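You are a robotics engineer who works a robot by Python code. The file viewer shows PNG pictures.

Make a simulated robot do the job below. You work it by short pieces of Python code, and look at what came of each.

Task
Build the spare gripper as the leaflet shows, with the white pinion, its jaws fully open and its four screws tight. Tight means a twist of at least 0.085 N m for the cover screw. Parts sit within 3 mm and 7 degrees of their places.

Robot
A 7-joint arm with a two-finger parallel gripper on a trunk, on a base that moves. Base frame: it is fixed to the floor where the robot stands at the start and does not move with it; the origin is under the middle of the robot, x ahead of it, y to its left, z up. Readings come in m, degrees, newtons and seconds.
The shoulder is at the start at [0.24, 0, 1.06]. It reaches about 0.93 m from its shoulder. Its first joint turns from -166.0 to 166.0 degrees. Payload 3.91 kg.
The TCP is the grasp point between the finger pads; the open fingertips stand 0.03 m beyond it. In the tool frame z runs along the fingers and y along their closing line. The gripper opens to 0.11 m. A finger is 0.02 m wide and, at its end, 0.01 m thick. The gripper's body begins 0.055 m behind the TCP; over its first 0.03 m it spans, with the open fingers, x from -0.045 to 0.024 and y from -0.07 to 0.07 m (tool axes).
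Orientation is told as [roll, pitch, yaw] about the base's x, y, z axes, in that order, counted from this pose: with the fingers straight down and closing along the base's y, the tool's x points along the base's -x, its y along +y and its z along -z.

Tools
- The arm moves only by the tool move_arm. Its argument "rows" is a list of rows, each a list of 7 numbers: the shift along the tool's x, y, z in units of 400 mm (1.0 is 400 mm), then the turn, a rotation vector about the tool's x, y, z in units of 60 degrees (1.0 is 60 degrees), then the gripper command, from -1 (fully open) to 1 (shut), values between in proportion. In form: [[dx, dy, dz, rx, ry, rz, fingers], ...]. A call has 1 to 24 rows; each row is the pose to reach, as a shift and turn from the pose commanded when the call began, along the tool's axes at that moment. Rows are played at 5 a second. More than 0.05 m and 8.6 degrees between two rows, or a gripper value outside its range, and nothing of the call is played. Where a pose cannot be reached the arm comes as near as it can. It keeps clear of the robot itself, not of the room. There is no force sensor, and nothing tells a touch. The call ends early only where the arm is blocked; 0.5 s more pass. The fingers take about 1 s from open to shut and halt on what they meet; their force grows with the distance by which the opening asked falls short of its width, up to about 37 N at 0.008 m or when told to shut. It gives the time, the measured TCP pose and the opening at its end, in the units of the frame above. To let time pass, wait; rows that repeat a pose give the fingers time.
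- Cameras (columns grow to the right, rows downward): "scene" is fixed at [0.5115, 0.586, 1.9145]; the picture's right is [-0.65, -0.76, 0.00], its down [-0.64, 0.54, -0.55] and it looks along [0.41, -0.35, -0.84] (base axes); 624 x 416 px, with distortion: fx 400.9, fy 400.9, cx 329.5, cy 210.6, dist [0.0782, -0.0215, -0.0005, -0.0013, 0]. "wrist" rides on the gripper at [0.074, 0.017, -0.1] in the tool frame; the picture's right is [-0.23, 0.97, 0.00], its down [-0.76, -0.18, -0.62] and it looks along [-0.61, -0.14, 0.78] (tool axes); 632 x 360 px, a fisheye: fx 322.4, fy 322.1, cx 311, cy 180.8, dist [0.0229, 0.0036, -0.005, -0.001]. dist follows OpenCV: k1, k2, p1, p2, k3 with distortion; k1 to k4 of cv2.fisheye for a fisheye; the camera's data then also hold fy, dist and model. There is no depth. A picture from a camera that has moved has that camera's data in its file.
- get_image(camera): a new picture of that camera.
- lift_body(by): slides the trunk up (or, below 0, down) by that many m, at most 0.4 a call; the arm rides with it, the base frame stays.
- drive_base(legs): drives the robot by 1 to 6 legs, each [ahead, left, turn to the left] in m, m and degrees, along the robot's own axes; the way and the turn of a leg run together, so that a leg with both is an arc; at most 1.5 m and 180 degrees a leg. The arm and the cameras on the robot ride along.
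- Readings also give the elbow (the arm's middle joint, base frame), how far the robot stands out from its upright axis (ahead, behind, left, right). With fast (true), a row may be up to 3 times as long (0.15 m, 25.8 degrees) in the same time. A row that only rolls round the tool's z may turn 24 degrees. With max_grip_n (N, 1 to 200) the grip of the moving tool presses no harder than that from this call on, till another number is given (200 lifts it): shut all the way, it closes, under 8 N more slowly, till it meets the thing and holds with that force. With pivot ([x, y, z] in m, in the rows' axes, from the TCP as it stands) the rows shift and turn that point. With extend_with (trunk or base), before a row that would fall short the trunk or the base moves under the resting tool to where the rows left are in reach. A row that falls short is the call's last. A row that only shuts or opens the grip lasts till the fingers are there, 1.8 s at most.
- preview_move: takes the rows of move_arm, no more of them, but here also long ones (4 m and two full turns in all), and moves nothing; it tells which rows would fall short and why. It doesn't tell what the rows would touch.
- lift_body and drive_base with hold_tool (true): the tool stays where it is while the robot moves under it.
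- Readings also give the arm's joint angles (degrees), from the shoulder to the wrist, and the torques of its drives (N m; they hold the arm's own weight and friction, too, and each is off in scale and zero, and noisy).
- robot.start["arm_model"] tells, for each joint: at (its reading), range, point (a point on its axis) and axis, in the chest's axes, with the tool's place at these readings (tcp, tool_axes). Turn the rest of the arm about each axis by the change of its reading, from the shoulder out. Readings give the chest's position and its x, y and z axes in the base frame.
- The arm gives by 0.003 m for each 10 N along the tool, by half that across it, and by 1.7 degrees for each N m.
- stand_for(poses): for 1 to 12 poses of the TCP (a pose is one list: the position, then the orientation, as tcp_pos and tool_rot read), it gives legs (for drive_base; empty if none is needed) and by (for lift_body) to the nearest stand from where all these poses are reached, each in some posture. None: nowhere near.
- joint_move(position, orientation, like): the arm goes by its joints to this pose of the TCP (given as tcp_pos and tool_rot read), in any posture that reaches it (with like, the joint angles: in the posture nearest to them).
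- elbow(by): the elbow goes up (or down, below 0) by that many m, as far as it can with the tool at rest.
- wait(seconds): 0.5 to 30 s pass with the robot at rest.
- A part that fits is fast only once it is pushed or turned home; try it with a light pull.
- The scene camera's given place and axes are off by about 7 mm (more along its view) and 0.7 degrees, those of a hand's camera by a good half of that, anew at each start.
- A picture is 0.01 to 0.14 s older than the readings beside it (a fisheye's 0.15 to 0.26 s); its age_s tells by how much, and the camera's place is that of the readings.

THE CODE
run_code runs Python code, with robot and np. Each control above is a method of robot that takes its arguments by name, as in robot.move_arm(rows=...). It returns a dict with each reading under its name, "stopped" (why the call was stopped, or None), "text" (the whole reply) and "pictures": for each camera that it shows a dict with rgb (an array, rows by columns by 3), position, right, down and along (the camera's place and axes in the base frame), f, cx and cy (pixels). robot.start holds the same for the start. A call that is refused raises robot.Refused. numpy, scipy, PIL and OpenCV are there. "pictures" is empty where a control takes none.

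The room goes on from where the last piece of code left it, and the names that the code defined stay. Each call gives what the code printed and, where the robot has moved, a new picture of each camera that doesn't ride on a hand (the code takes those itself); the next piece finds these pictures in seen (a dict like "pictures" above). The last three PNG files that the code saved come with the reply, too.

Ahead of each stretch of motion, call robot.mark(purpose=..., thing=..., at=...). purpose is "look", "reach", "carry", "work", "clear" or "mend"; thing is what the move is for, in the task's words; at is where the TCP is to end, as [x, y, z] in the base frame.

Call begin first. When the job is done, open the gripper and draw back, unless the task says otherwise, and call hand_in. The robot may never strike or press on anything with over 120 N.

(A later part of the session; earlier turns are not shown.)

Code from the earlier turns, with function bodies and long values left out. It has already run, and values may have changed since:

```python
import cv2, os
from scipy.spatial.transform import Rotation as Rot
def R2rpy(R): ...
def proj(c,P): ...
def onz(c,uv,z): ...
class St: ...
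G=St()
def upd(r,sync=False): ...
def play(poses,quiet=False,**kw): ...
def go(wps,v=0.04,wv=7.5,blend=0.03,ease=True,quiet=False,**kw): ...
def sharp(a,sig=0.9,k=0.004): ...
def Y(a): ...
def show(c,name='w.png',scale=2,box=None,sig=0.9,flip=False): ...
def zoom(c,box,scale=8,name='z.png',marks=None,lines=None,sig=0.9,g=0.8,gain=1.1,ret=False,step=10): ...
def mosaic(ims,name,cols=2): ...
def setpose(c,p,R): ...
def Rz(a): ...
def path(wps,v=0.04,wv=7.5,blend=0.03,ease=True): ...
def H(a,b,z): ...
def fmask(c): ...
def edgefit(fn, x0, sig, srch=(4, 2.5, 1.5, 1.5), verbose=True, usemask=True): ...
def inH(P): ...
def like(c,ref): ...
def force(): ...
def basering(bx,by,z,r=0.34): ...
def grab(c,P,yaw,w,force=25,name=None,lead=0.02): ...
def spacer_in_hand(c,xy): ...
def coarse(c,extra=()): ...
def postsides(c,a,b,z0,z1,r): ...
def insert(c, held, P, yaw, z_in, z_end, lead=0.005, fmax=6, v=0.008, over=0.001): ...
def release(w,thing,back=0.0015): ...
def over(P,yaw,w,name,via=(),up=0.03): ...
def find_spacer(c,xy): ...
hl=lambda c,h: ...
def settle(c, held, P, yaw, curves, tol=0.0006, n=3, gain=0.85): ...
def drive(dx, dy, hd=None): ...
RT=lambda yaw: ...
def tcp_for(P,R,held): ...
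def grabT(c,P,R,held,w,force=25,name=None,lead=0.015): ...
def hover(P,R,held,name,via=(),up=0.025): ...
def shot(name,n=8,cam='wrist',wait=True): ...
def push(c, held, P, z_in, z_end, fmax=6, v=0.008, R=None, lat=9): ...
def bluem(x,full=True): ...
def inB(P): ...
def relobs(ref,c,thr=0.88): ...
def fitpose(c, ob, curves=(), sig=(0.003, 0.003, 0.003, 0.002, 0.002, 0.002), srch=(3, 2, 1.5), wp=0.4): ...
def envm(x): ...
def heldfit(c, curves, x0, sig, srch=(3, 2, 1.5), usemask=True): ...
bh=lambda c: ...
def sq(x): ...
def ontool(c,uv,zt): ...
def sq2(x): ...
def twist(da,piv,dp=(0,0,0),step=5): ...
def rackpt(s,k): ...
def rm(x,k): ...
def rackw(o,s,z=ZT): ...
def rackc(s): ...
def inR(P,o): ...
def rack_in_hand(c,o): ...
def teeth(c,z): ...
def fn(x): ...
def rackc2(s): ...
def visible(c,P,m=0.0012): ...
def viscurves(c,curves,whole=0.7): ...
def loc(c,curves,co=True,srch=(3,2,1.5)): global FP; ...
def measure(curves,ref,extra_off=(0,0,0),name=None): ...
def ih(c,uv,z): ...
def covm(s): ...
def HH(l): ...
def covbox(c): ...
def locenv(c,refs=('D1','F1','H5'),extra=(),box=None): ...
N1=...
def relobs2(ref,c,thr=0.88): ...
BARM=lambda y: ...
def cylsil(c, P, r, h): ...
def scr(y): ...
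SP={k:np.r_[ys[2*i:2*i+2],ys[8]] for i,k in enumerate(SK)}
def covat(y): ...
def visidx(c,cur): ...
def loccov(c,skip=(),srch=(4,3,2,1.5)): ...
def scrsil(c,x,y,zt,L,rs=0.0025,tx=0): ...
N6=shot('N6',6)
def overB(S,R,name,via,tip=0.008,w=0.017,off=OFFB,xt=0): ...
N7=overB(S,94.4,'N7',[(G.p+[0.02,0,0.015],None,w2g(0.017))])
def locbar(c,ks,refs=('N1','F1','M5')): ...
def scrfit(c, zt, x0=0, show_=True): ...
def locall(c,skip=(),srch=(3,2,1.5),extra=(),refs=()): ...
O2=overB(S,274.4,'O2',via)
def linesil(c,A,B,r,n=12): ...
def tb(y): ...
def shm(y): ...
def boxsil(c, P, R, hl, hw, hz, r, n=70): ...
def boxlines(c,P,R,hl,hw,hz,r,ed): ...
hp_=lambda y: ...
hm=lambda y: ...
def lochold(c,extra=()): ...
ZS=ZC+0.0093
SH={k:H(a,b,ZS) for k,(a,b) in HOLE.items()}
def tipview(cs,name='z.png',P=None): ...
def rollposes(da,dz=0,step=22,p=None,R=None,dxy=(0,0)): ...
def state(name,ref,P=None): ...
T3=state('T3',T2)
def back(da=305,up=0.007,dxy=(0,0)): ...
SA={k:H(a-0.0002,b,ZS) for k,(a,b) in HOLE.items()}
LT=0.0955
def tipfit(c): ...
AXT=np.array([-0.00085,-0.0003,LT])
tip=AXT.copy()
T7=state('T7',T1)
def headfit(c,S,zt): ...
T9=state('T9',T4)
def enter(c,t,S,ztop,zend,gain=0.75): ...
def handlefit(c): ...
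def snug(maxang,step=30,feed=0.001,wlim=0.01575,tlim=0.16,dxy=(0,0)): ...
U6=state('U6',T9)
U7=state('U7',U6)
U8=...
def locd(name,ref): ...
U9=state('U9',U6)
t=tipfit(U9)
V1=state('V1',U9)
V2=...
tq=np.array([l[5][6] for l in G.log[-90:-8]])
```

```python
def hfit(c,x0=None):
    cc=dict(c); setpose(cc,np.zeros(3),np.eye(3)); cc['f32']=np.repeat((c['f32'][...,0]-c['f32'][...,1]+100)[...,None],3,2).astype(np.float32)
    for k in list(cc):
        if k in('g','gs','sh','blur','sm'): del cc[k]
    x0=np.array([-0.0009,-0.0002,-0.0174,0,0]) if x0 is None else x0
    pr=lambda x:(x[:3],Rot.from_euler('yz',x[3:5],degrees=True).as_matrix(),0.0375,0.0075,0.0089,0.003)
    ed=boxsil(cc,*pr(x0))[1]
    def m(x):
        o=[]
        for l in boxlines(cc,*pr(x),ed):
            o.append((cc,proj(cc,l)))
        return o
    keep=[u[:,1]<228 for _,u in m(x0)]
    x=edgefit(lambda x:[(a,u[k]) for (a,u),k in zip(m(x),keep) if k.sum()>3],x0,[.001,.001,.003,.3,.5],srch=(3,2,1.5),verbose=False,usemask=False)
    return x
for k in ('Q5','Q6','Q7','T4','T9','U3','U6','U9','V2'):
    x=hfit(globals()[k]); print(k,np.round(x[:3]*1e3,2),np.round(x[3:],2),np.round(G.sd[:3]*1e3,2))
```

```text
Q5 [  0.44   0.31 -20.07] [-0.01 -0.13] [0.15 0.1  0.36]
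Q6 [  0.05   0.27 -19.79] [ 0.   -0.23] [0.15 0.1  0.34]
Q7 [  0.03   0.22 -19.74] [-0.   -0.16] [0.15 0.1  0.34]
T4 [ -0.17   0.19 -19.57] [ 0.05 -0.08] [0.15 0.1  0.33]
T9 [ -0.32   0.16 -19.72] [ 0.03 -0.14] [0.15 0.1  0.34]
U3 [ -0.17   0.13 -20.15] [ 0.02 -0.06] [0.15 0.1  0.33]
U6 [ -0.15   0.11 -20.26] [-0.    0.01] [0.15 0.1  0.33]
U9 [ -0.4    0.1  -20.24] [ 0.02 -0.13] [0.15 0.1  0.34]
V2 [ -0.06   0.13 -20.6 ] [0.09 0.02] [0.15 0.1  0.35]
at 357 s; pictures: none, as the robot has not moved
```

```python
def setLT(c):
    global LT,AXT,tip
    LT=0.0955-0.00045*(handlefit(c)-104.7); AXT=np.array([-0.00085,-0.0003,LT]); tip=AXT.copy()
def toscrew(k,yaw,name,label,ref,off):
    robot.mark(purpose='work',thing=label,at=list(SH[k]+[0,0,0.092]))
    R1=Rz(1.5)@G.R; p0=G.p.copy(); p=SH[k]+[0,0,0.0045]-Y(yaw)@AXT-off; zt=0.959+LT-off[2]
    y0=R2rpy(R1)[2]%360 if G.q[6]<20 else R2rpy(R1)[2]
    if G.q[6]<-60 and y0<120: y0+=360
    ym=[y0+(yaw-y0)*f for f in (0.33,0.66)]; print('yaws',y0,ym,yaw)
    go([(p0,R1,None,0.004),(p0+[0,0,0.008],None,None,0.008),(np.r_[p0[:2],zt],None,None,0.015),(np.r_[(2*p0[:2]+p[:2])/3,zt+0.004],Y(ym[0])),(np.r_[(p0[:2]+2*p[:2])/3,zt+0.004],Y(ym[1])),(np.r_[p[:2],zt],Y(yaw)),(p,None,None,0.006)],v=0.03,wv=20,blend=0.004)
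    c=shot(name,10); setpose(c,c['cp']+off,c['cR']); locall(c,skip=(4,5,6,7),srch=(5,4,3,2,1.5)); setLT(c); t=tipfit(c)
    hd=headfit(c,SH[k],ZS); print('tip',t,np.round(inH(c['p']+c['R']@t)*1e3,2),'head',np.round(inH(hd)*1e3,2),'LT',LT,'q7',G.q[6])
    mosaic([zoom(c,(297,66,335,106),14,ret=True,g=0.65,lines=l) for l in (None,c['tipl']+c['headl'])],'z.png')
    zoom(c,(130,0,500,260),3,'w.png',lines=[proj(c,l) for l in c['cv']])
    return c,t,hd
setLT(V2)
V3,t,hd=toscrew('NL',290,'V3','near-left screw',V2,np.array([0.0025,-0.0005,0.0005]))
```

```text
yaws 201.42809692161123 [np.float64(230.6568249374795), np.float64(259.8855529533478)] 290
Traceback (most recent call last):
  File "code169", line 17, in <module>
    V3,t,hd=toscrew('NL',290,'V3','near-left screw',V2,np.array([0.0025,-0.0005,0.0005]))
            ~~~~~~~^^^^^^^^^^^^^^^^^^^^^^^^^^^^^^^^^^^^^^^^^^^^^^^^^^^^^^^^^^^^^^^^^^^^^^
  File "code169", line 10, in toscrew
    go([(p0,R1,None,0.004),(p0+[0,0,0.008],None,None,0.008),(np.r_[p0[:2],zt],None,None,0.015),(np.r_[(2*p0[:2]+p[:2])/3,zt+0.004],Y(ym[0])),(np.r_[(p0[:2]+2*p[:2])/3,zt+0.004],Y(ym[1])),(np.r_[p[:2],zt],Y(yaw)),(p,None,None,0.006)],v=0.03,wv=20,blend=0.004)
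    ~~^^^^^^^^^^^^^^^^^^^^^^^^^^^^^^^^^^^^^^^^^^^^^^^^^^^^^^^^^^^^^^^^^^^^^^^^^^^^^^^^^^^^^^^^^^^^^^^^^^^^^^^^^^^^^^^^^^^^^^^^^^^^^^^^^^^^^^^^^^^^^^^^^^^^^^^^^^^^^^^^^^^^^^^^^^^^^^^^^^^^^^^^^^^^^^^^^^^^^^^^^^^^^^^^^^^^^^^^^^^^^^^^^^^^^^^^^^^^^^^^^^^^^^^^^^^^
  File "code6", line 51, in go
    def go(wps,v=0.04,wv=7.5,blend=0.03,ease=True,quiet=False,**kw): return play(path(wps,v,wv,blend,ease),quiet,**kw)
                                                                            ~~~~^^^^^^^^^^^^^^^^^^^^^^^^^^^^^^^^^^^^^^
  File "code6", line 44, in play
    r=robot.move_arm(rows=rowsfor(ch),**kw)
Refused: row 4 steps farther than a row can; nothing moved
at 357 s; pictures: scene
```

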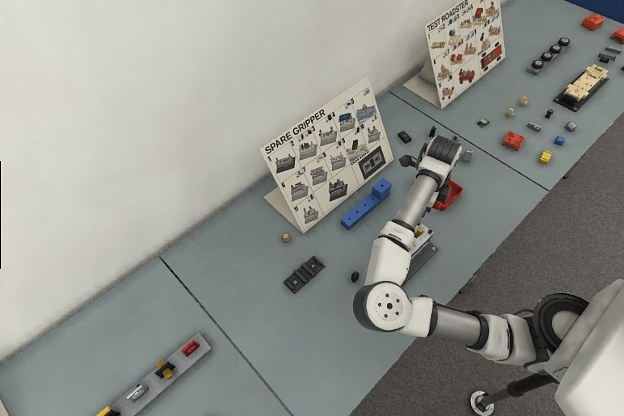

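```python
def toscrew(k,yaw,name,label,ref,off,y0):
    robot.mark(purpose='work',thing=label,at=list(SH[k]+[0,0,0.092]))
    R1=Rz(1.5)@G.R; p0=G.p.copy(); p=SH[k]+[0,0,0.0045]-Y(yaw)@AXT-off; zt=0.959+LT-off[2]
    assert abs((y0-R2rpy(G.R)[2]+180)%360-180)<2
    ya=min(yaw,y0+90); print('yaws',y0,ya,yaw)
    wp=[(p0,R1,None,0.004),(p0+[0,0,0.008],None,None,0.008),(np.r_[p0[:2],zt],Y(y0+(ya-y0)*0.15),None,0.015),(np.r_[(p0[:2]+p[:2])/2,zt+0.004],Y(y0+(ya-y0)*0.5)),(np.r_[p[:2],zt],Y(y0+(ya-y0)*0.85)),(p,Y(ya),None,0.006)]
    ps=path(wp,0.03,8,0.004)
    if yaw>ya+0.1: ps+=rollposes(yaw-ya,0,23,ps[-1][0],ps[-1][1])
    play(ps)
    c=shot(name,10); setpose(c,c['cp']+off,c['cR']); locall(c,skip=(4,5,6,7),srch=(5,4,3,2,1.5)); setLT(c); t=tipfit(c)
    hd=headfit(c,SH[k],ZS); print('tip',t,np.round(inH(c['p']+c['R']@t)*1e3,2),'head',np.round(inH(hd)*1e3,2),'LT',LT,'q7',G.q[6])
    mosaic([zoom(c,(297,66,335,106),14,ret=True,g=0.65,lines=l) for l in (None,c['tipl']+c['headl'])],'z.png')
    zoom(c,(130,0,500,260),3,'w.png',lines=[proj(c,l) for l in c['cv']])
    return c,t,hd
V3,t,hd=toscrew('NL',290,'V3','near-left screw',V2,np.array([0.0025,-0.0005,0.0005]),200)
```

```text
yaws 200 290 290
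t 360.3 tcp [0.76   0.1306 1.047 ] rot [0.0, -0.1, -70.1] w 0.0154 | err mm [ 3.  -0.2  2. ] deg [-0.09 -0.03 -0.1 ] stop None
   q [ -70.8  113.4   68.8  123.9   59.    93.  -164. ] tq [-1.03, 11.52, -7.87, -7.11, -0.2, 0.29, 0.05] elbow [0.5252, 0.4034, 1.2168] chest [0.3091, 0.0901, 1.0593]
pose: 0 pts 144 edge, med 1.09 px, sd mm [0.16 0.18 0.28] tool [0.7602 0.1302 1.0459] [  0.39   0.39 -70.01] -cmd [ 3.2 -0.6  0.8] [ 0.5  -0.23 -0.01]
tip [-0.0009 -0.      0.0947] [-18.57  60.67  51.1 ] head [-20.49  60.36  46.38] LT 0.09473138530492783 q7 -164.0
w.png px = (X+.5)/3-.5+130, (Y+.5)/3-.5+0
at 361 s; pictures: scene, z.png, w.png
```

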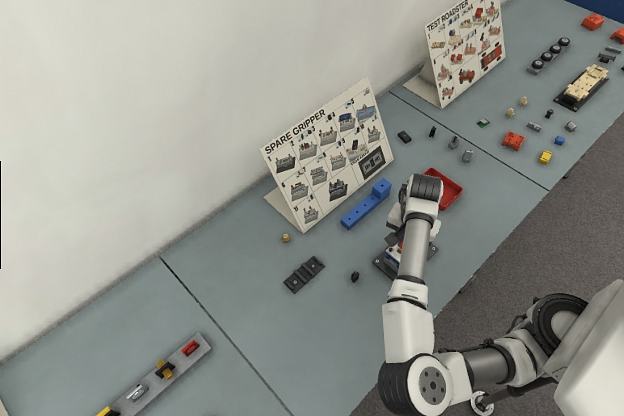

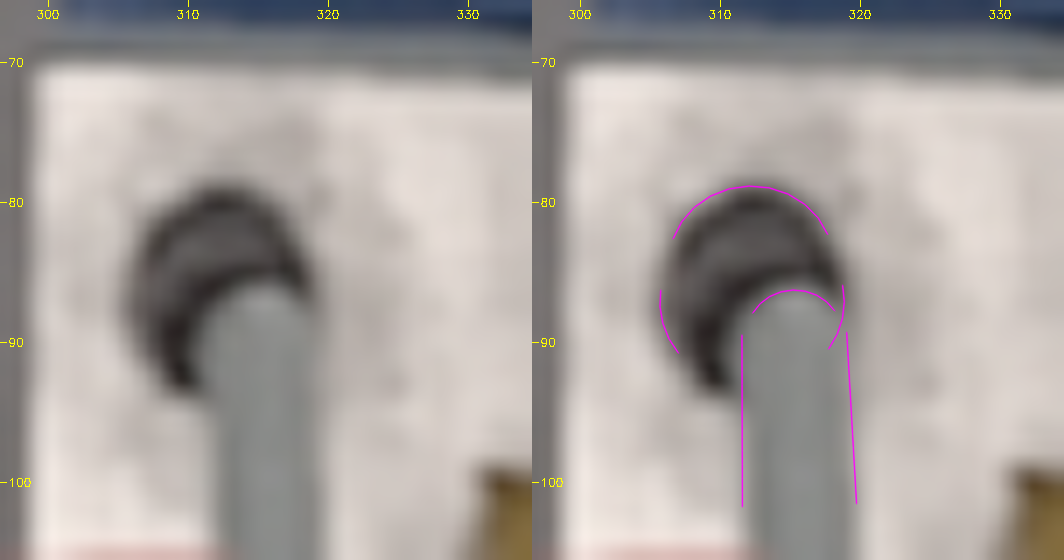

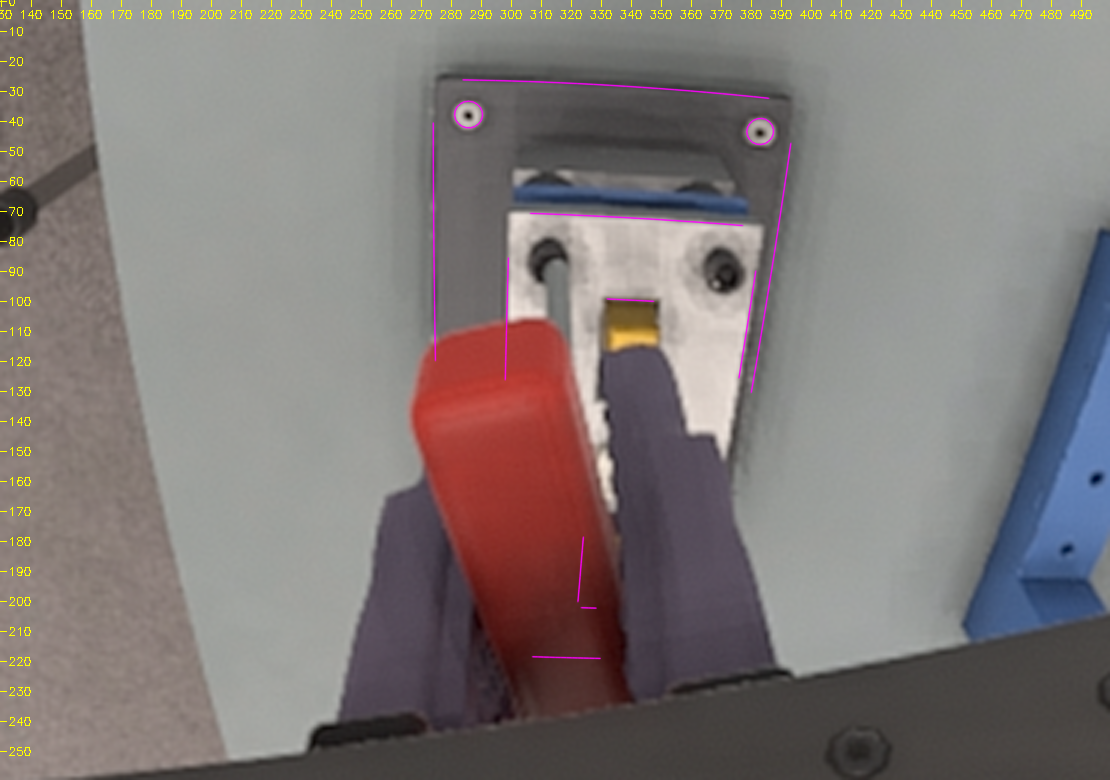

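```python
_fm=fmask
def fmask(c):
    m=_fm(c)
    if getattr(G,'driver',False) and not c.get('hm'):
        f=c['f32']; red=((f[...,0]>1.6*f[...,1])&(f[...,0]>1.6*f[...,2])).astype(np.uint8); red[:95]=0; red[:,:260]=0; red[:,350:]=0; red[84:112,308:323]=1
        c['mask']=m=np.maximum(m,cv2.dilate(red,np.ones((7,7),np.uint8)).astype(m.dtype)); c['hm']=True
    return m
G.driver=True
def camdir(c,S):
    d=(c['position']-S); d[2]=0; return d/np.linalg.norm(d)
def bottom(th): return 0.9427-0.0008*th/360
def setin(c,t,S,th,name):
    F=enter(c,t,S,ZS-0.0008*th/360,bottom(th)+0.0002,gain=0.68)
    n=state(name,c); z=(n['p']+n['R']@AXT)[2]; print('  above socket bottom mm',round((z-bottom(th))*1e3,2))
    return n,(S-(n['p']+n['R']@AXT))[:2],z-bottom(th)
def stroke(da,e):
    ps=rollposes(-da,-0.0008*da/360,22); n=len(ps)
    ps=[(p+np.r_[e*0.7*min(1,(i+1)/4),0],R,g) for i,(p,R,g) in enumerate(ps)]
    play(ps,quiet=True); print('stroke',da,'w',G.r['grip_width'],'tq7',G.r['joint torques'][6],'q7',G.q[6],'z-cmd',round((G.mp-G.p)[2]*1e3,1),'t',G.r['clock']); force()
def rewind(ref,S,th,name,da=302):
    back(da,0.0075); c=state(name,ref); setLT(c); t=tipfit(c); hd=headfit(c,S,ZS-0.0008*th/360); hd=hd-0.0004*camdir(c,hd)
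    print('  tip',np.round(t*1e3,2),np.round(inH(c['p']+c['R']@t)*1e3,2),'head',np.round(inH(hd)*1e3,2)); return c,t,hd
S=hd-0.0004*camdir(V3,hd); th=0
V4,e,h=setin(V3,t,S,th,'V4'); tipview([V3,V4])
if h<0.0032:
    stroke(328,e); th+=328
    V5,t,hd=rewind(V3,S,th,'V5'); tipview([V3,V4,V5])
```

```text
push N [-0.9 -1.7 -8. ] dtq [ 1.01 -0.43  2.27  2.11 -0.27 -0.14 -0.05]
pose: 0 pts 140 edge, med 0.90 px, sd mm [0.15 0.17 0.28] tool [0.7578 0.1283 1.0401] [  0.73   0.55 -69.99] -cmd [ 2.  -1.9  3.3] [ 0.76 -0.5   0.01]
  tip [-20.93  59.31  45.38] w 0.0154 q7 -164.5 tq7 0.0
  above socket bottom mm 2.71
stroke 328 w 0.0154 tq7 0.03 q7 158.5 z-cmd 4.5 t 366.3
   push N [-0.7 -0.7 -6.6] dtq [ 0.35  0.53  2.3   2.05 -0.05 -0.09  0.  ]
pose: 0 pts 212 edge, med 0.42 px, sd mm [0.13 0.11 0.2 ] tool [0.7584 0.1298 1.045 ] [  0.49   0.61 -96.17] -cmd [ 2.3 -0.9  1.5] [ 0.56 -0.55 -0.17]
  tip [-20.58  60.56  50.27] w 0.0154 q7 -138.3 tq7 0.05
  tip [-0.73 -0.61 94.53] [-20.87  60.73  50.47] head [-20.76  59.69  45.65]
at 371 s; pictures: scene, z.png
```

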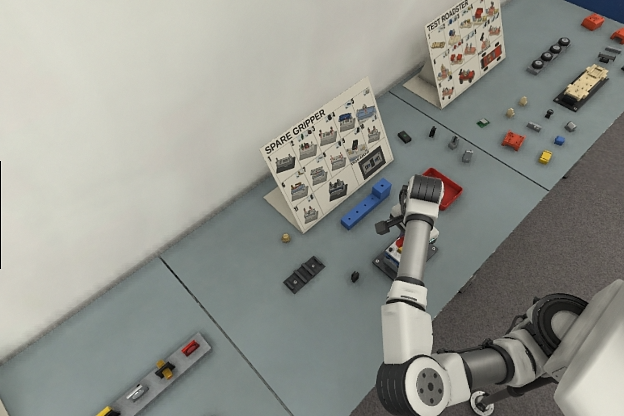

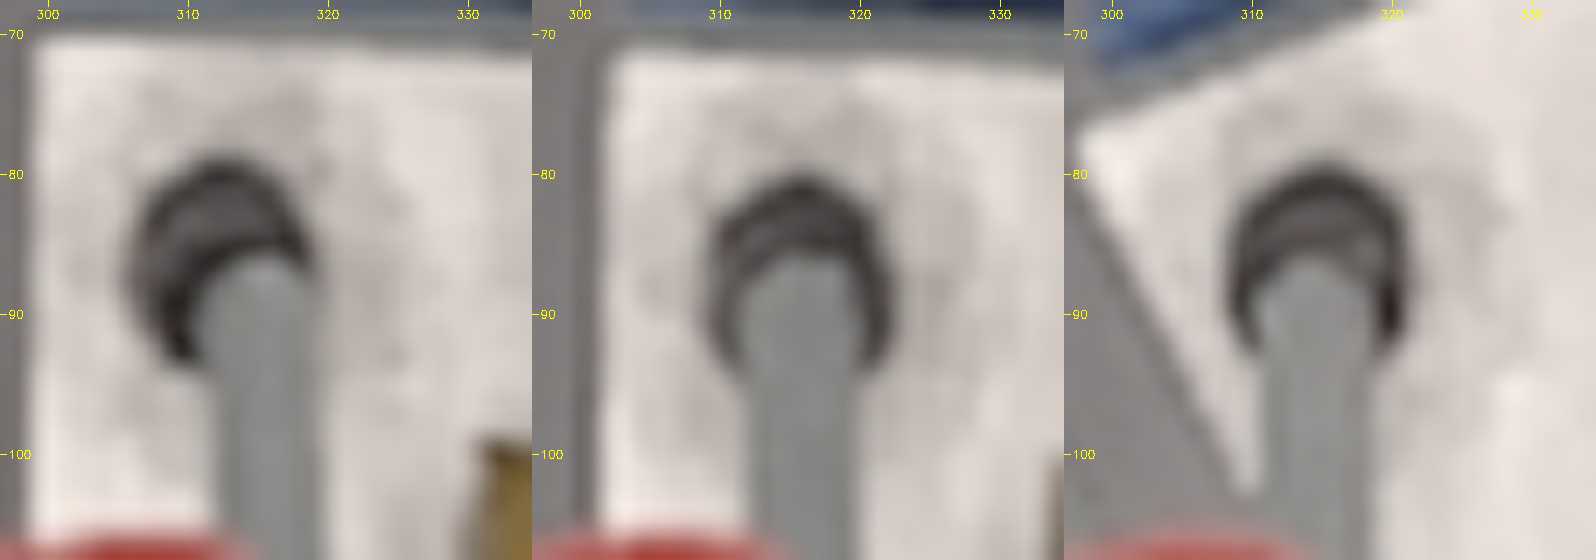

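```python
S=(S+hd)/2; S[2]=ZS
V6,e,h=setin(V5,t,S,th,'V6')
if h<0.0032:
    stroke(302,e); th+=300
    V7,t,hd=rewind(V5,S,th,'V7'); S=(2*S+hd)/3
    V8,e,h=setin(V7,t,S,th,'V8')
    if h<0.0032:
        stroke(302,e); th+=300
        V9,t,hd=rewind(V7,S,th,'V9')
    tipview([V6,V7,V8])
else: tipview([V5,V6])
print(th)
```

```text
push N [ 0.5 -0.1 -7.4] dtq [-0.48 -0.25  2.13  1.81  0.13 -0.18 -0.08]
pose: 0 pts 210 edge, med 0.88 px, sd mm [0.12 0.11 0.2 ] tool [0.7584 0.129  1.0402] [  0.66   0.65 -96.25] -cmd [ 2.1 -1.1  5. ] [ 0.58 -0.73 -0.26]
  tip [-20.32  59.72  45.69] w 0.0154 q7 -138.5 tq7 0.0
  above socket bottom mm 3.74
328
at 373 s; pictures: scene, z.png
```

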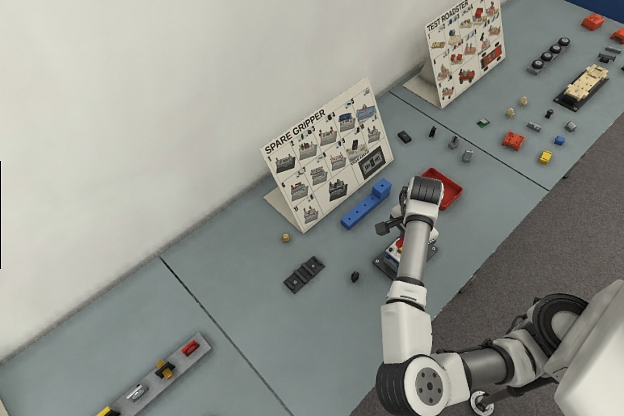

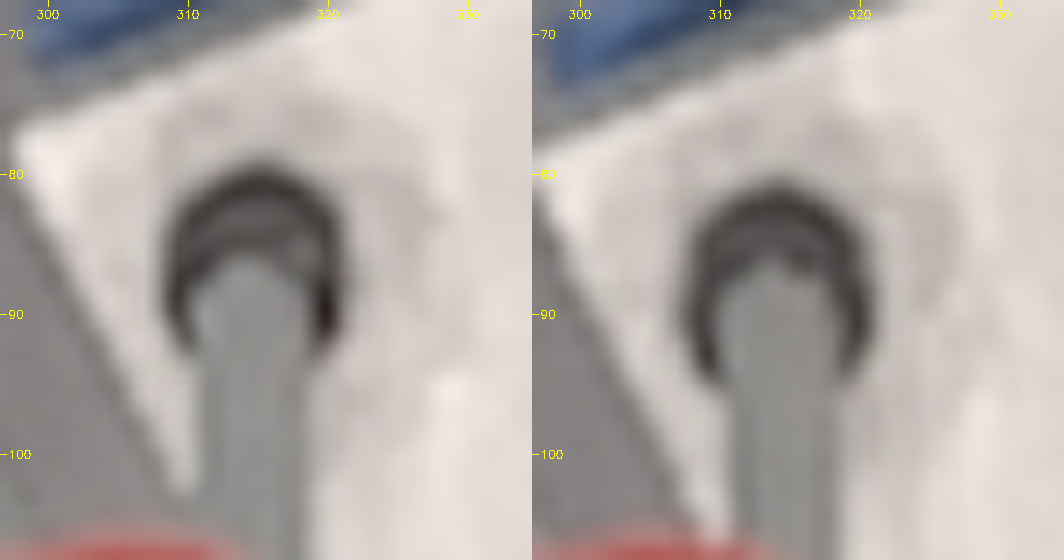

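```python
p=G.p.copy(); R=G.R.copy()
play([(p+[0,0,0.003],R,G.g),(p+[0,0,0.006],R,G.g),(p+[0,0,0.006],R,G.g),(p+[0,0,0.006],Rz(13)@R,G.g),(p+[0,0,0.006],Rz(26)@R,G.g),(p+[0,0,0.006],Rz(26)@R,G.g),(p+[0,0,0.004],Rz(26)@R,G.g),(p+[0,0,0.0025],Rz(26)@R,G.g),(p+[0,0,0.001],Rz(26)@R,G.g)],quiet=True); force()
V7=state('V7',V3); tipview([V4,V6,V7])
```

```text
push N [ 0.2  0.  -0.8] dtq [-0.39 -0.34  0.14  0.08  0.02 -0.07 -0.05]
pose: 0 pts 141 edge, med 0.35 px, sd mm [0.15 0.17 0.27] tool [0.7589 0.129  1.0366] [  0.55   0.37 -69.99] -cmd [ 2.6 -1.1  0.3] [ 0.53 -0.39  0.01]
  tip [-19.99  59.55  42.01] w 0.0154 q7 -163.4 tq7 0.02
at 375 s; pictures: scene, z.png
```

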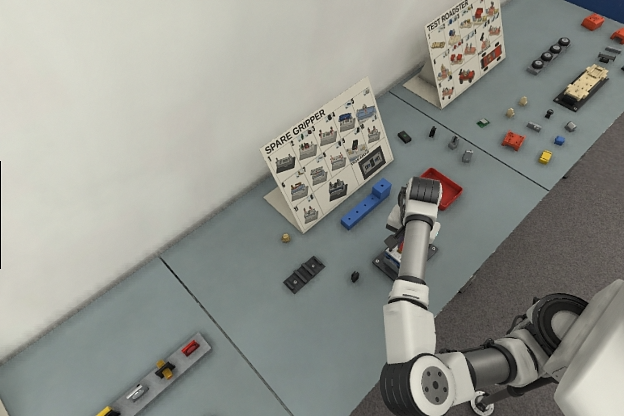

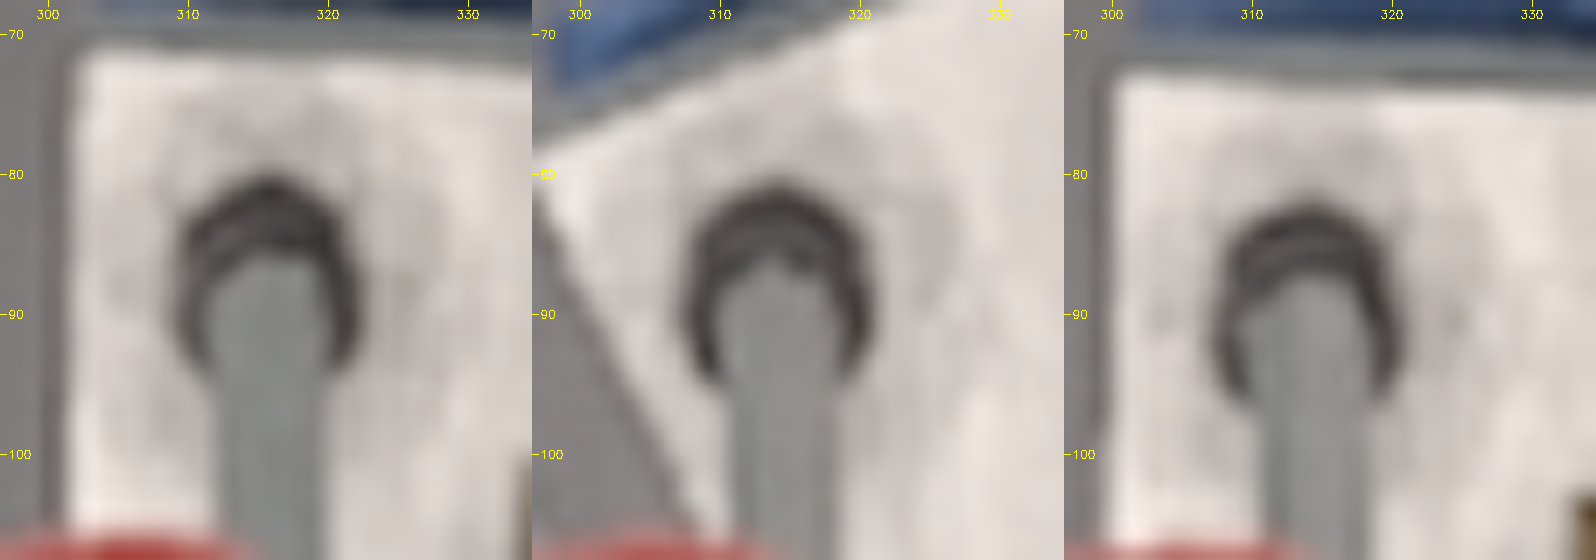

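```python
S=H(-0.0202,0.0597,ZS); e=(S-(V7['p']+V7['R']@AXT))[:2]
stroke(325,e); th+=325
V8,t,hd=rewind(V5,S,th,'V8'); S=(2*S+hd)/3
V9,e,h=setin(V8,t,S,th,'V9')
if h<0.0012:
    stroke(302,e); th+=300
    W2,t,hd=rewind(V8,S,th,'W2'); tipview([V8,V9,W2])
else: tipview([V8,V9])
print(th)
```

```text
stroke 325 w 0.0154 tq7 -0.04 q7 154.7 z-cmd 1.5 t 378.9
   push N [-0.6  0.5  0.9] dtq [ 0.    1.06 -0.18  0.87  0.08  0.17 -0.09]
pose: 0 pts 206 edge, med 0.42 px, sd mm [0.13 0.12 0.22] tool [0.7584 0.1296 1.0433] [  0.67   0.65 -93.06] -cmd [ 2.2 -0.7  0.3] [ 0.62 -0.71 -0.06]
  tip [-20.32  60.33  48.78] w 0.0154 q7 -142.2 tq7 0.05
  tip [-0.85 -0.71 94.62] [-20.72  60.39  48.69] head [-20.72  59.73  44.93]
   push N [-0.3  0.5 -1. ] dtq [-0.44 -0.15  0.27  0.39  0.01  0.07 -0.02]
pose: 0 pts 182 edge, med 0.42 px, sd mm [0.14 0.15 0.27] tool [0.7582 0.1289 1.0383] [  0.7    0.63 -93.02] -cmd [ 1.8 -0.9  2.5] [ 0.59 -0.73 -0.02]
  tip [-20.52  59.63  43.64] w 0.0154 q7 -142.3 tq7 0.0
  above socket bottom mm 2.42
653
at 385 s; pictures: scene, z.png
```

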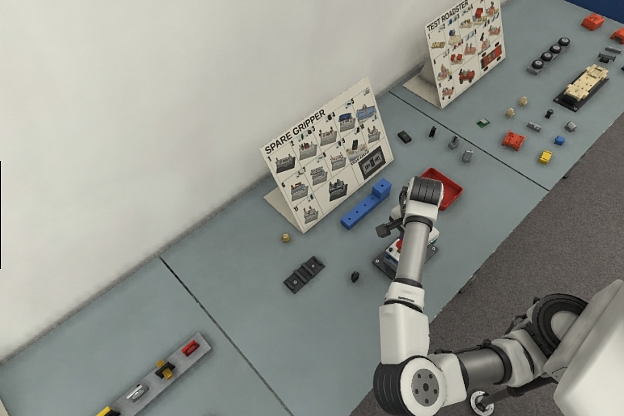

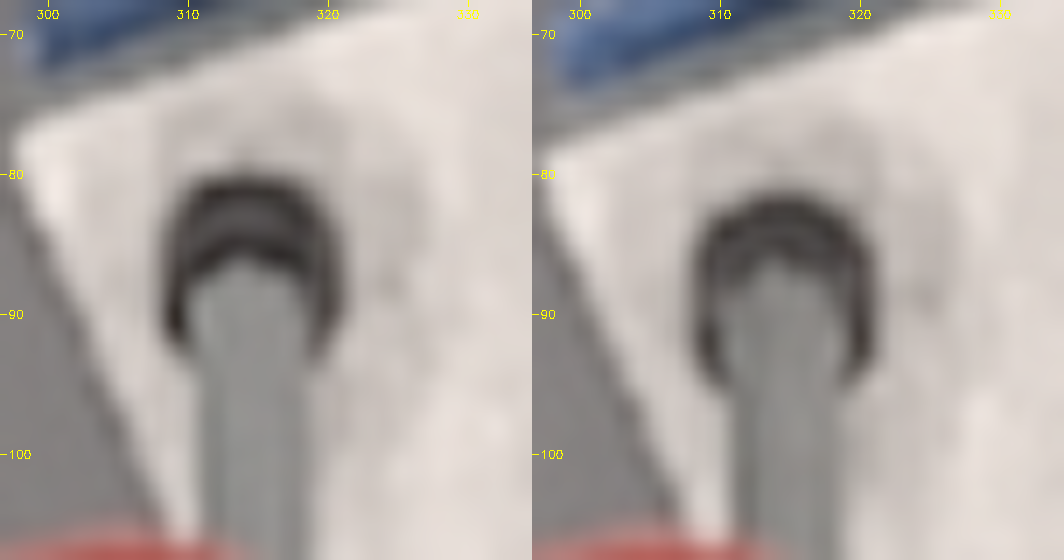

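```python
stroke(302,e); th+=300
W2=state('W2',V7); print('above bottom',(W2['p']+W2['R']@AXT)[2]-bottom(th)); tipview([V9,W2])
```

```text
stroke 302 w 0.0154 tq7 0.04 q7 155.4 z-cmd 0.4 t 388.5
   push N [-0.2  0.1  0.7] dtq [ 0.26  0.78 -0.43  1.09  0.17  0.07 -0.01]
pose: 0 pts 179 edge, med 0.83 px, sd mm [0.13 0.11 0.25] tool [0.7585 0.1292 1.0364] [  0.63   0.22 -34.83] -cmd [ 2.  -0.7  1.3] [ 0.64 -0.18  0.16]
  tip [-20.25  60.1   41.74] w 0.0154 q7 155.3 tq7 -0.03
above bottom 0.001182849891485982
at 389 s; pictures: scene, z.png
```

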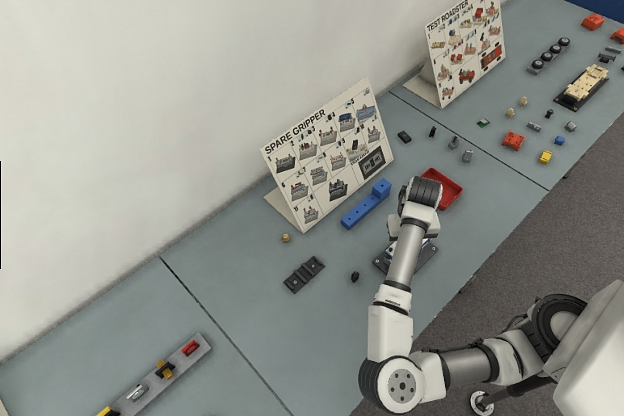

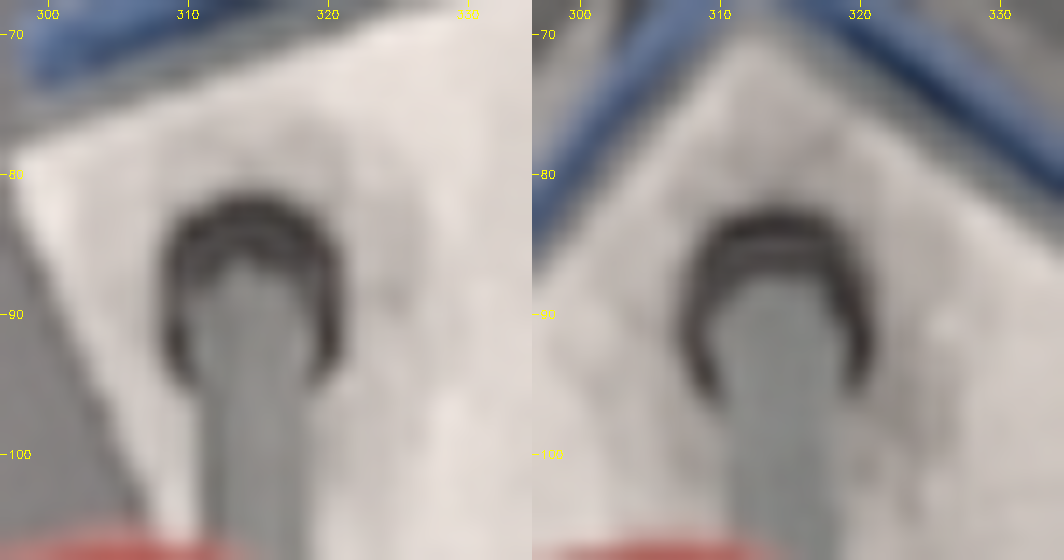

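```python
W3,t,hd=rewind(V8,S,th,'W3',303); S=(2*S+hd)/3
F=enter(W3,t,S,ZS-0.0008*th/360,bottom(th)-0.0012,gain=0.68); W4=state('W4',W3); z=(W4['p']+W4['R']@AXT)[2]; print('above bottom',z-bottom(th)); tipview([W3,W4])
e=(S-(W4['p']+W4['R']@AXT))[:2]
if z-bottom(th)<0.0015:
    d,hit=snug(300,60,dxy=e*0.7,tlim=0.075); th+=d; print(th,hit)
```

```text
pose: 0 pts 194 edge, med 0.55 px, sd mm [0.14 0.16 0.26] tool [0.759  0.1284 1.0428] [  0.76   0.74 -92.1 ] -cmd [ 2.5 -1.5  0.2] [ 0.72 -0.78 -0.1 ]
  tip [-19.59  59.25  48.2 ] w 0.0154 q7 -142.7 tq7 0.03
  tip [-0.64 -0.7  94.59] [-19.96  59.51  48.21] head [-20.69  59.64  44.26]
   push N [ 0.7  0.5 -4.7] dtq [-0.17 -0.86  1.4   0.45  0.17  0.02  0.  ]
pose: 0 pts 181 edge, med 0.82 px, sd mm [0.14 0.14 0.25] tool [0.758  0.1284 1.0356] [  0.71   0.65 -92.14] -cmd [ 1.8 -1.6  1.8] [ 0.63 -0.74 -0.14]
  tip [-20.74  59.2   40.94] w 0.0154 q7 -142.9 tq7 0.01
above bottom 0.0003825811525579592
60 w 0.0154 tq7 -0.01 lag -0.3 z 1.0357 q7 -86.8 t 396.4
120 w 0.0154 tq7 0.01 lag -0.3 z 1.0355 q7 -26.6 t 397.5
180 w 0.0154 tq7 0.03 lag -0.3 z 1.0354 q7 33.0 t 398.4
240 w 0.0154 tq7 0.05 lag -0.1 z 1.0347 q7 93.2 t 399.6
300 w 0.0154 tq7 0.04 lag -0.2 z 1.0353 q7 153.1 t 400.7
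1253 False
at 401 s; pictures: scene, z.png
```

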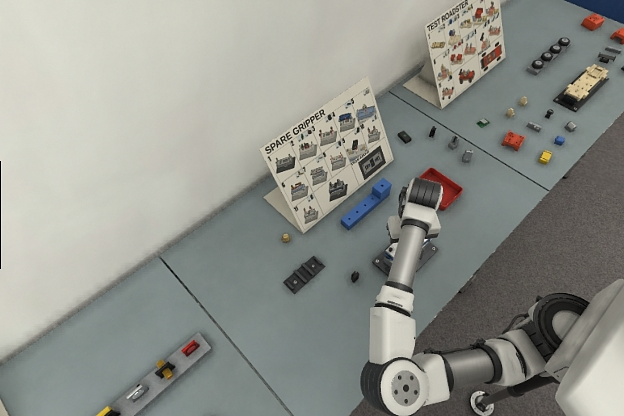

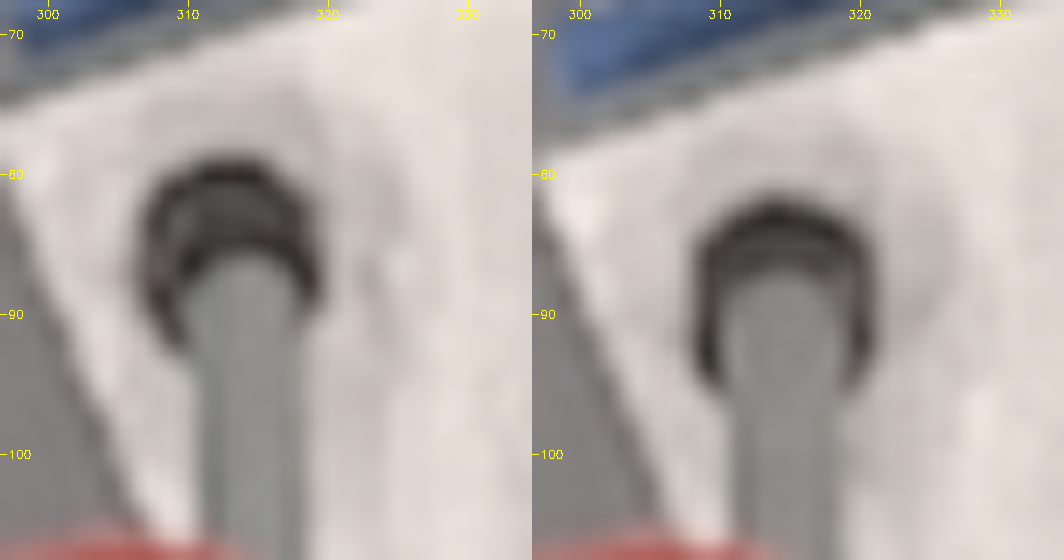

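```python
def finish(tq,target=0.175):
    # from the first reading on the ramp, turn on to the target twist
    for i in range(5):
        print('   tq7',tq,'w',G.r['grip_width'])
        if tq>=target-0.015 or G.r['grip_width']>0.01575: return True
        s=float(np.clip((target-tq)/0.0033*0.8,6,22))
        if G.q[6]+s>170: print('wrist at its end'); return False
        play([(G.p,Rz(-s)@G.R,G.g)],quiet=True); G.th+=s; tq=G.r['joint torques'][6]
    return False
def cycle(ref,S,th,names,step,maxang=300):
    a,t,hd=rewind(ref,S,th,names[0],303); S=(2*S+hd)/3
    F=enter(a,t,S,ZS-0.0008*th/360,max(bottom(th),0.9392)-0.001,gain=0.68); b=state(names[1],a); z=(b['p']+b['R']@AXT)[2]; print('above tight',round((z-0.9392)*1e3,2)); tipview([a,b])
    e=(S-(b['p']+b['R']@AXT))[:2]; hit=None; G.th=th
    if z-max(bottom(th),0.9392)<0.0016:
        d,hit=snug(maxang,step,dxy=e*0.7,tlim=0.075); G.th+=d
        if hit: hit=finish(G.r['joint torques'][6])
    print('th',G.th,'tight',hit); return a,b,S
W5,W6,S=cycle(W3,S,th,('W5','W6'),50); th=G.th
```

```text
pose: 0 pts 191 edge, med 0.46 px, sd mm [0.14 0.17 0.28] tool [0.7587 0.1289 1.0401] [  0.59   0.67 -88.88] -cmd [ 2.4 -1.4 -0.3] [ 0.69 -0.58  0.12]
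  tip [-20.15  59.78  45.45] w 0.0154 q7 -144.5 tq7 0.02
  tip [-1.41 -0.77 94.57] [-20.65  59.24  45.46] head [-20.74  59.57  43.59]
   push N [ 0.3 -0.7 -0.6] dtq [ 0.15 -0.22  0.05  0.08 -0.04 -0.16 -0.01]
pose: 0 pts 178 edge, med 0.54 px, sd mm [0.14 0.18 0.31] tool [0.7586 0.1289 1.0335] [  0.48   0.64 -88.95] -cmd [ 2.3 -1.7 -0.3] [ 0.64 -0.47  0.05]
  tip [-20.45  59.69  38.9 ] w 0.0154 q7 -144.7 tq7 0.0
above tight -0.27
50 w 0.0154 tq7 0.02 lag -0.1 z 1.0354 q7 -99.5 t 408.2
100 w 0.0154 tq7 0.04 lag -0.1 z 1.035 q7 -49.0 t 409.2
150 w 0.0154 tq7 -0.01 lag -0.3 z 1.0356 q7 0.1 t 410.2
200 w 0.0154 tq7 -0.01 lag -0.2 z 1.0352 q7 51.1 t 411.3
250 w 0.0154 tq7 0.14 lag -0.1 z 1.0351 q7 100.0 t 412.2
   tq7 0.14 w 0.0154
   tq7 0.12 w 0.0154
   tq7 0.14 w 0.0154
   tq7 0.23 w 0.0154
th 1533.3030303030303 tight True
at 414 s; pictures: scene, z.png
```

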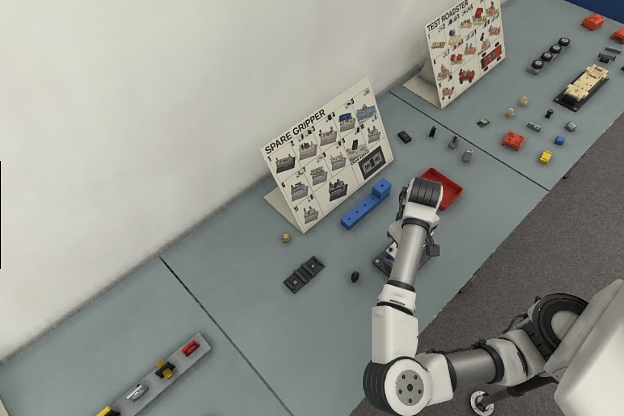

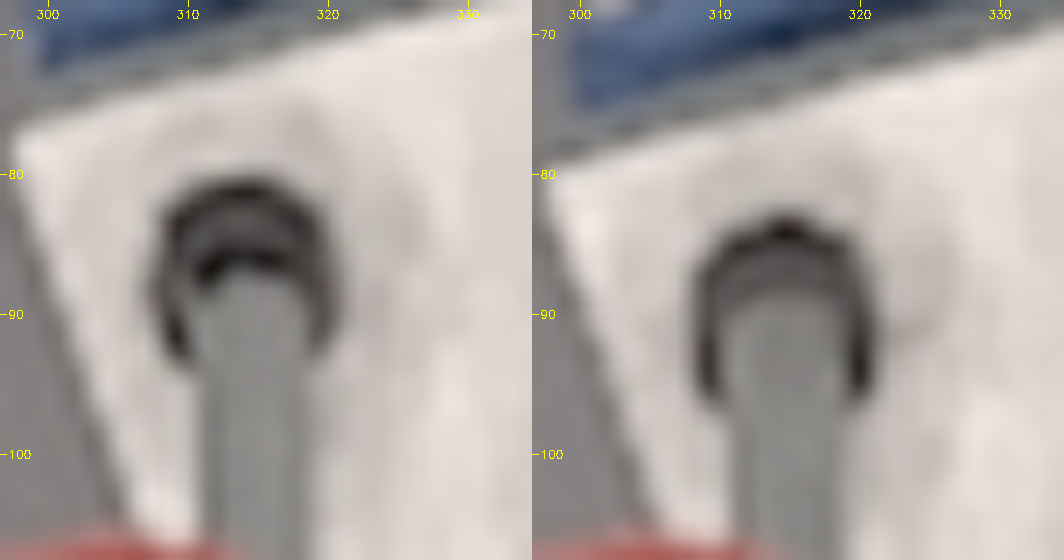

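```python
def hexang(c,P,uv=None):
    if uv is not None: P=onz(c,uv,P[2])
    sh=sharp(c['f32'],0.9,0.012).mean(2).astype(np.float32)
    t=np.arange(-60,61)*0.0001; U,V=np.meshgrid(t,-t); Q=P+np.c_[U.ravel(),V.ravel(),0*U.ravel()]
    uv=proj(c,Q).astype(np.float32).reshape(U.shape+(2,)); a=cv2.remap(sh,uv[...,0],uv[...,1],cv2.INTER_CUBIC)
    best=[]
    for ph in range(0,60,3):
        n=np.radians(ph+30+60*np.arange(6)); tt=t[22:-22]; u,v=np.meshgrid(tt,-tt); d=np.max([u*np.cos(x)+v*np.sin(x) for x in n],0)
        T=cv2.GaussianBlur((d>0.0025).astype(np.float32),(0,0),3); m=(np.hypot(u,v)<0.0036).astype(np.float32)
        r=cv2.matchTemplate(a,T,cv2.TM_CCOEFF_NORMED,mask=m)[12:-12,12:-12]; best.append(r.max())
    best=np.array(best); ph=np.degrees(np.angle((best*np.exp(6j*np.radians(np.arange(0,60,3)))).sum()))/6%60
    print('vertex at',round(ph,1),'score',best.max().round(3),'contrast',(best.max()-best.min()).round(3))
    im=np.clip((a-np.percentile(a[35:-35,35:-35],1))/(np.ptp(a[35:-35,35:-35])+1e-6)*255,0,255).astype(np.uint8); im=cv2.cvtColor(cv2.resize(im,None,fx=3,fy=3,interpolation=cv2.INTER_CUBIC),cv2.COLOR_GRAY2RGB)
    for k in range(6):
        x=np.radians(ph+60*k); cv2.circle(im,(int(181+3*33*np.cos(x)),int(181-3*33*np.sin(x))),2,(255,0,255),-1)
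    return im
ims=[hexang(N1,SP['s1'],(316.3,133)),hexang(N6,SH['FL'],(313.3,128)),hexang(V3,SH['FL'],(370.5,91.5)),hexang(N7,SP['s3'],(301.3,67.7)),hexang(O2,SP['s3'],(310.5,131.5)),hexang(U8,SH['NR']),hexang(T3,SH['NR']),hexang(N1,SP['s2'],(299.3,66.7))]
mosaic(ims,'z.png',4)
```

```text
vertex at 35.6 score 0.617 contrast 0.02
vertex at 19.9 score 0.573 contrast 0.022
vertex at 19.4 score 0.634 contrast 0.035
vertex at 10.9 score 0.669 contrast 0.046
vertex at 46.2 score 0.571 contrast 0.007
vertex at 21.2 score 0.537 contrast 0.035
vertex at 23.8 score 0.753 contrast 0.017
vertex at 27.1 score 0.576 contrast 0.015
at 414 s; pictures: z.png
```

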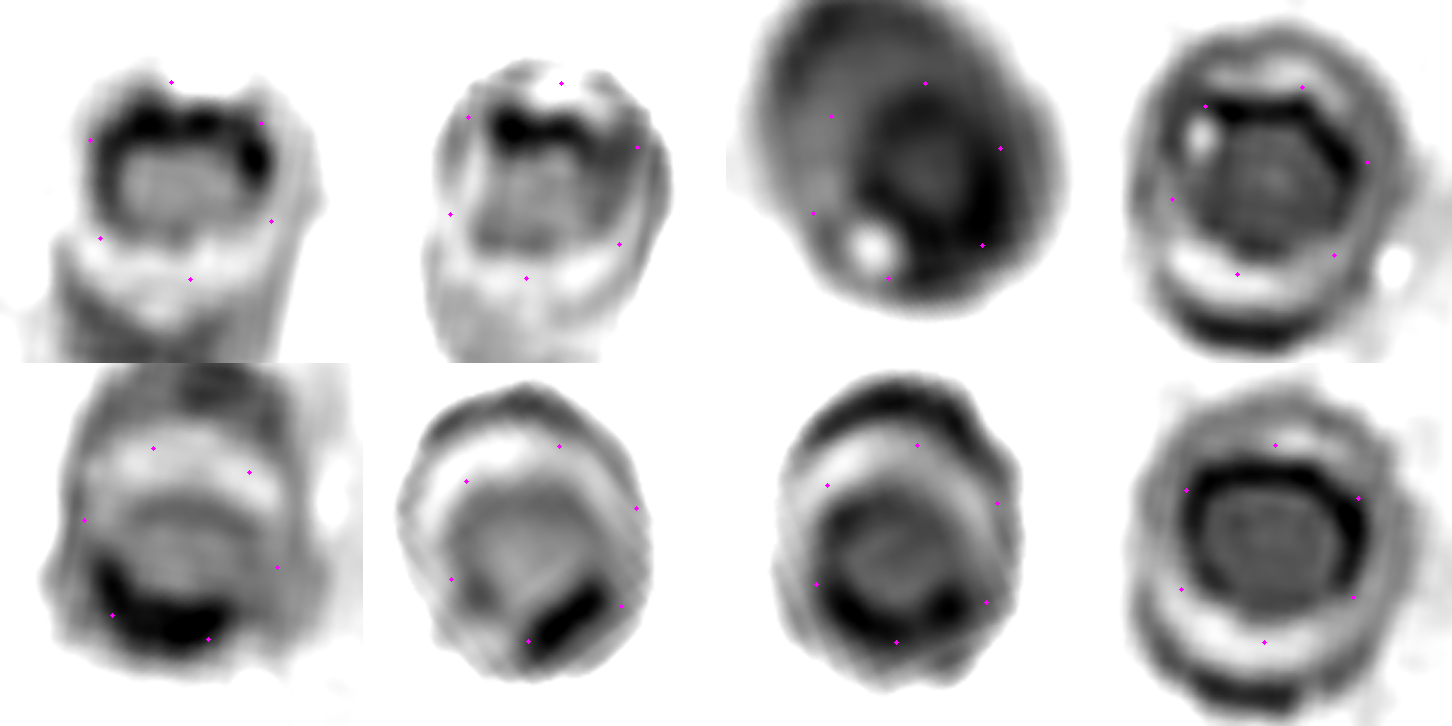

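```python
y0=R2rpy(G.R)[2]; print(y0,G.q[6])
X1,t,hd=toscrew('FL',286,'X1','far-left screw',W6,np.array([0.0032,-0.001,0.0003]),y0)
```

```text
-9.303030303030251 130.5
yaws -9.303030303030251 80.69696969696975 286
t 420.2 tcp [0.7985 0.1341 1.0466] rot [0.1, -0.2, -73.9] w 0.0154 | err mm [ 2.2 -0.4  1.4] deg [-0.16 -0.15  0.1 ] stop None
   q [ -66.4  113.7   72.9  117.3   61.1   93.  -157. ] tq [-0.36, 13.11, -7.93, -6.8, -0.15, 0.18, 0.04] elbow [0.5511, 0.3908, 1.2151] chest [0.3095, 0.0892, 1.0595]
pose: 0 pts 156 edge, med 1.09 px, sd mm [0.14 0.18 0.28] tool [0.7991 0.1342 1.0457] [  0.34   0.34 -74.03] -cmd [ 2.9 -0.2  0.5] [ 0.42 -0.23 -0.03]
tip [-0.0011 -0.0008  0.0944] [19.7  61.08 51.25] head [19.75 60.16 46.38] LT 0.09438601492583752 q7 -156.8
w.png px = (X+.5)/3-.5+130, (Y+.5)/3-.5+0
at 421 s; pictures: scene, z.png, w.png
```

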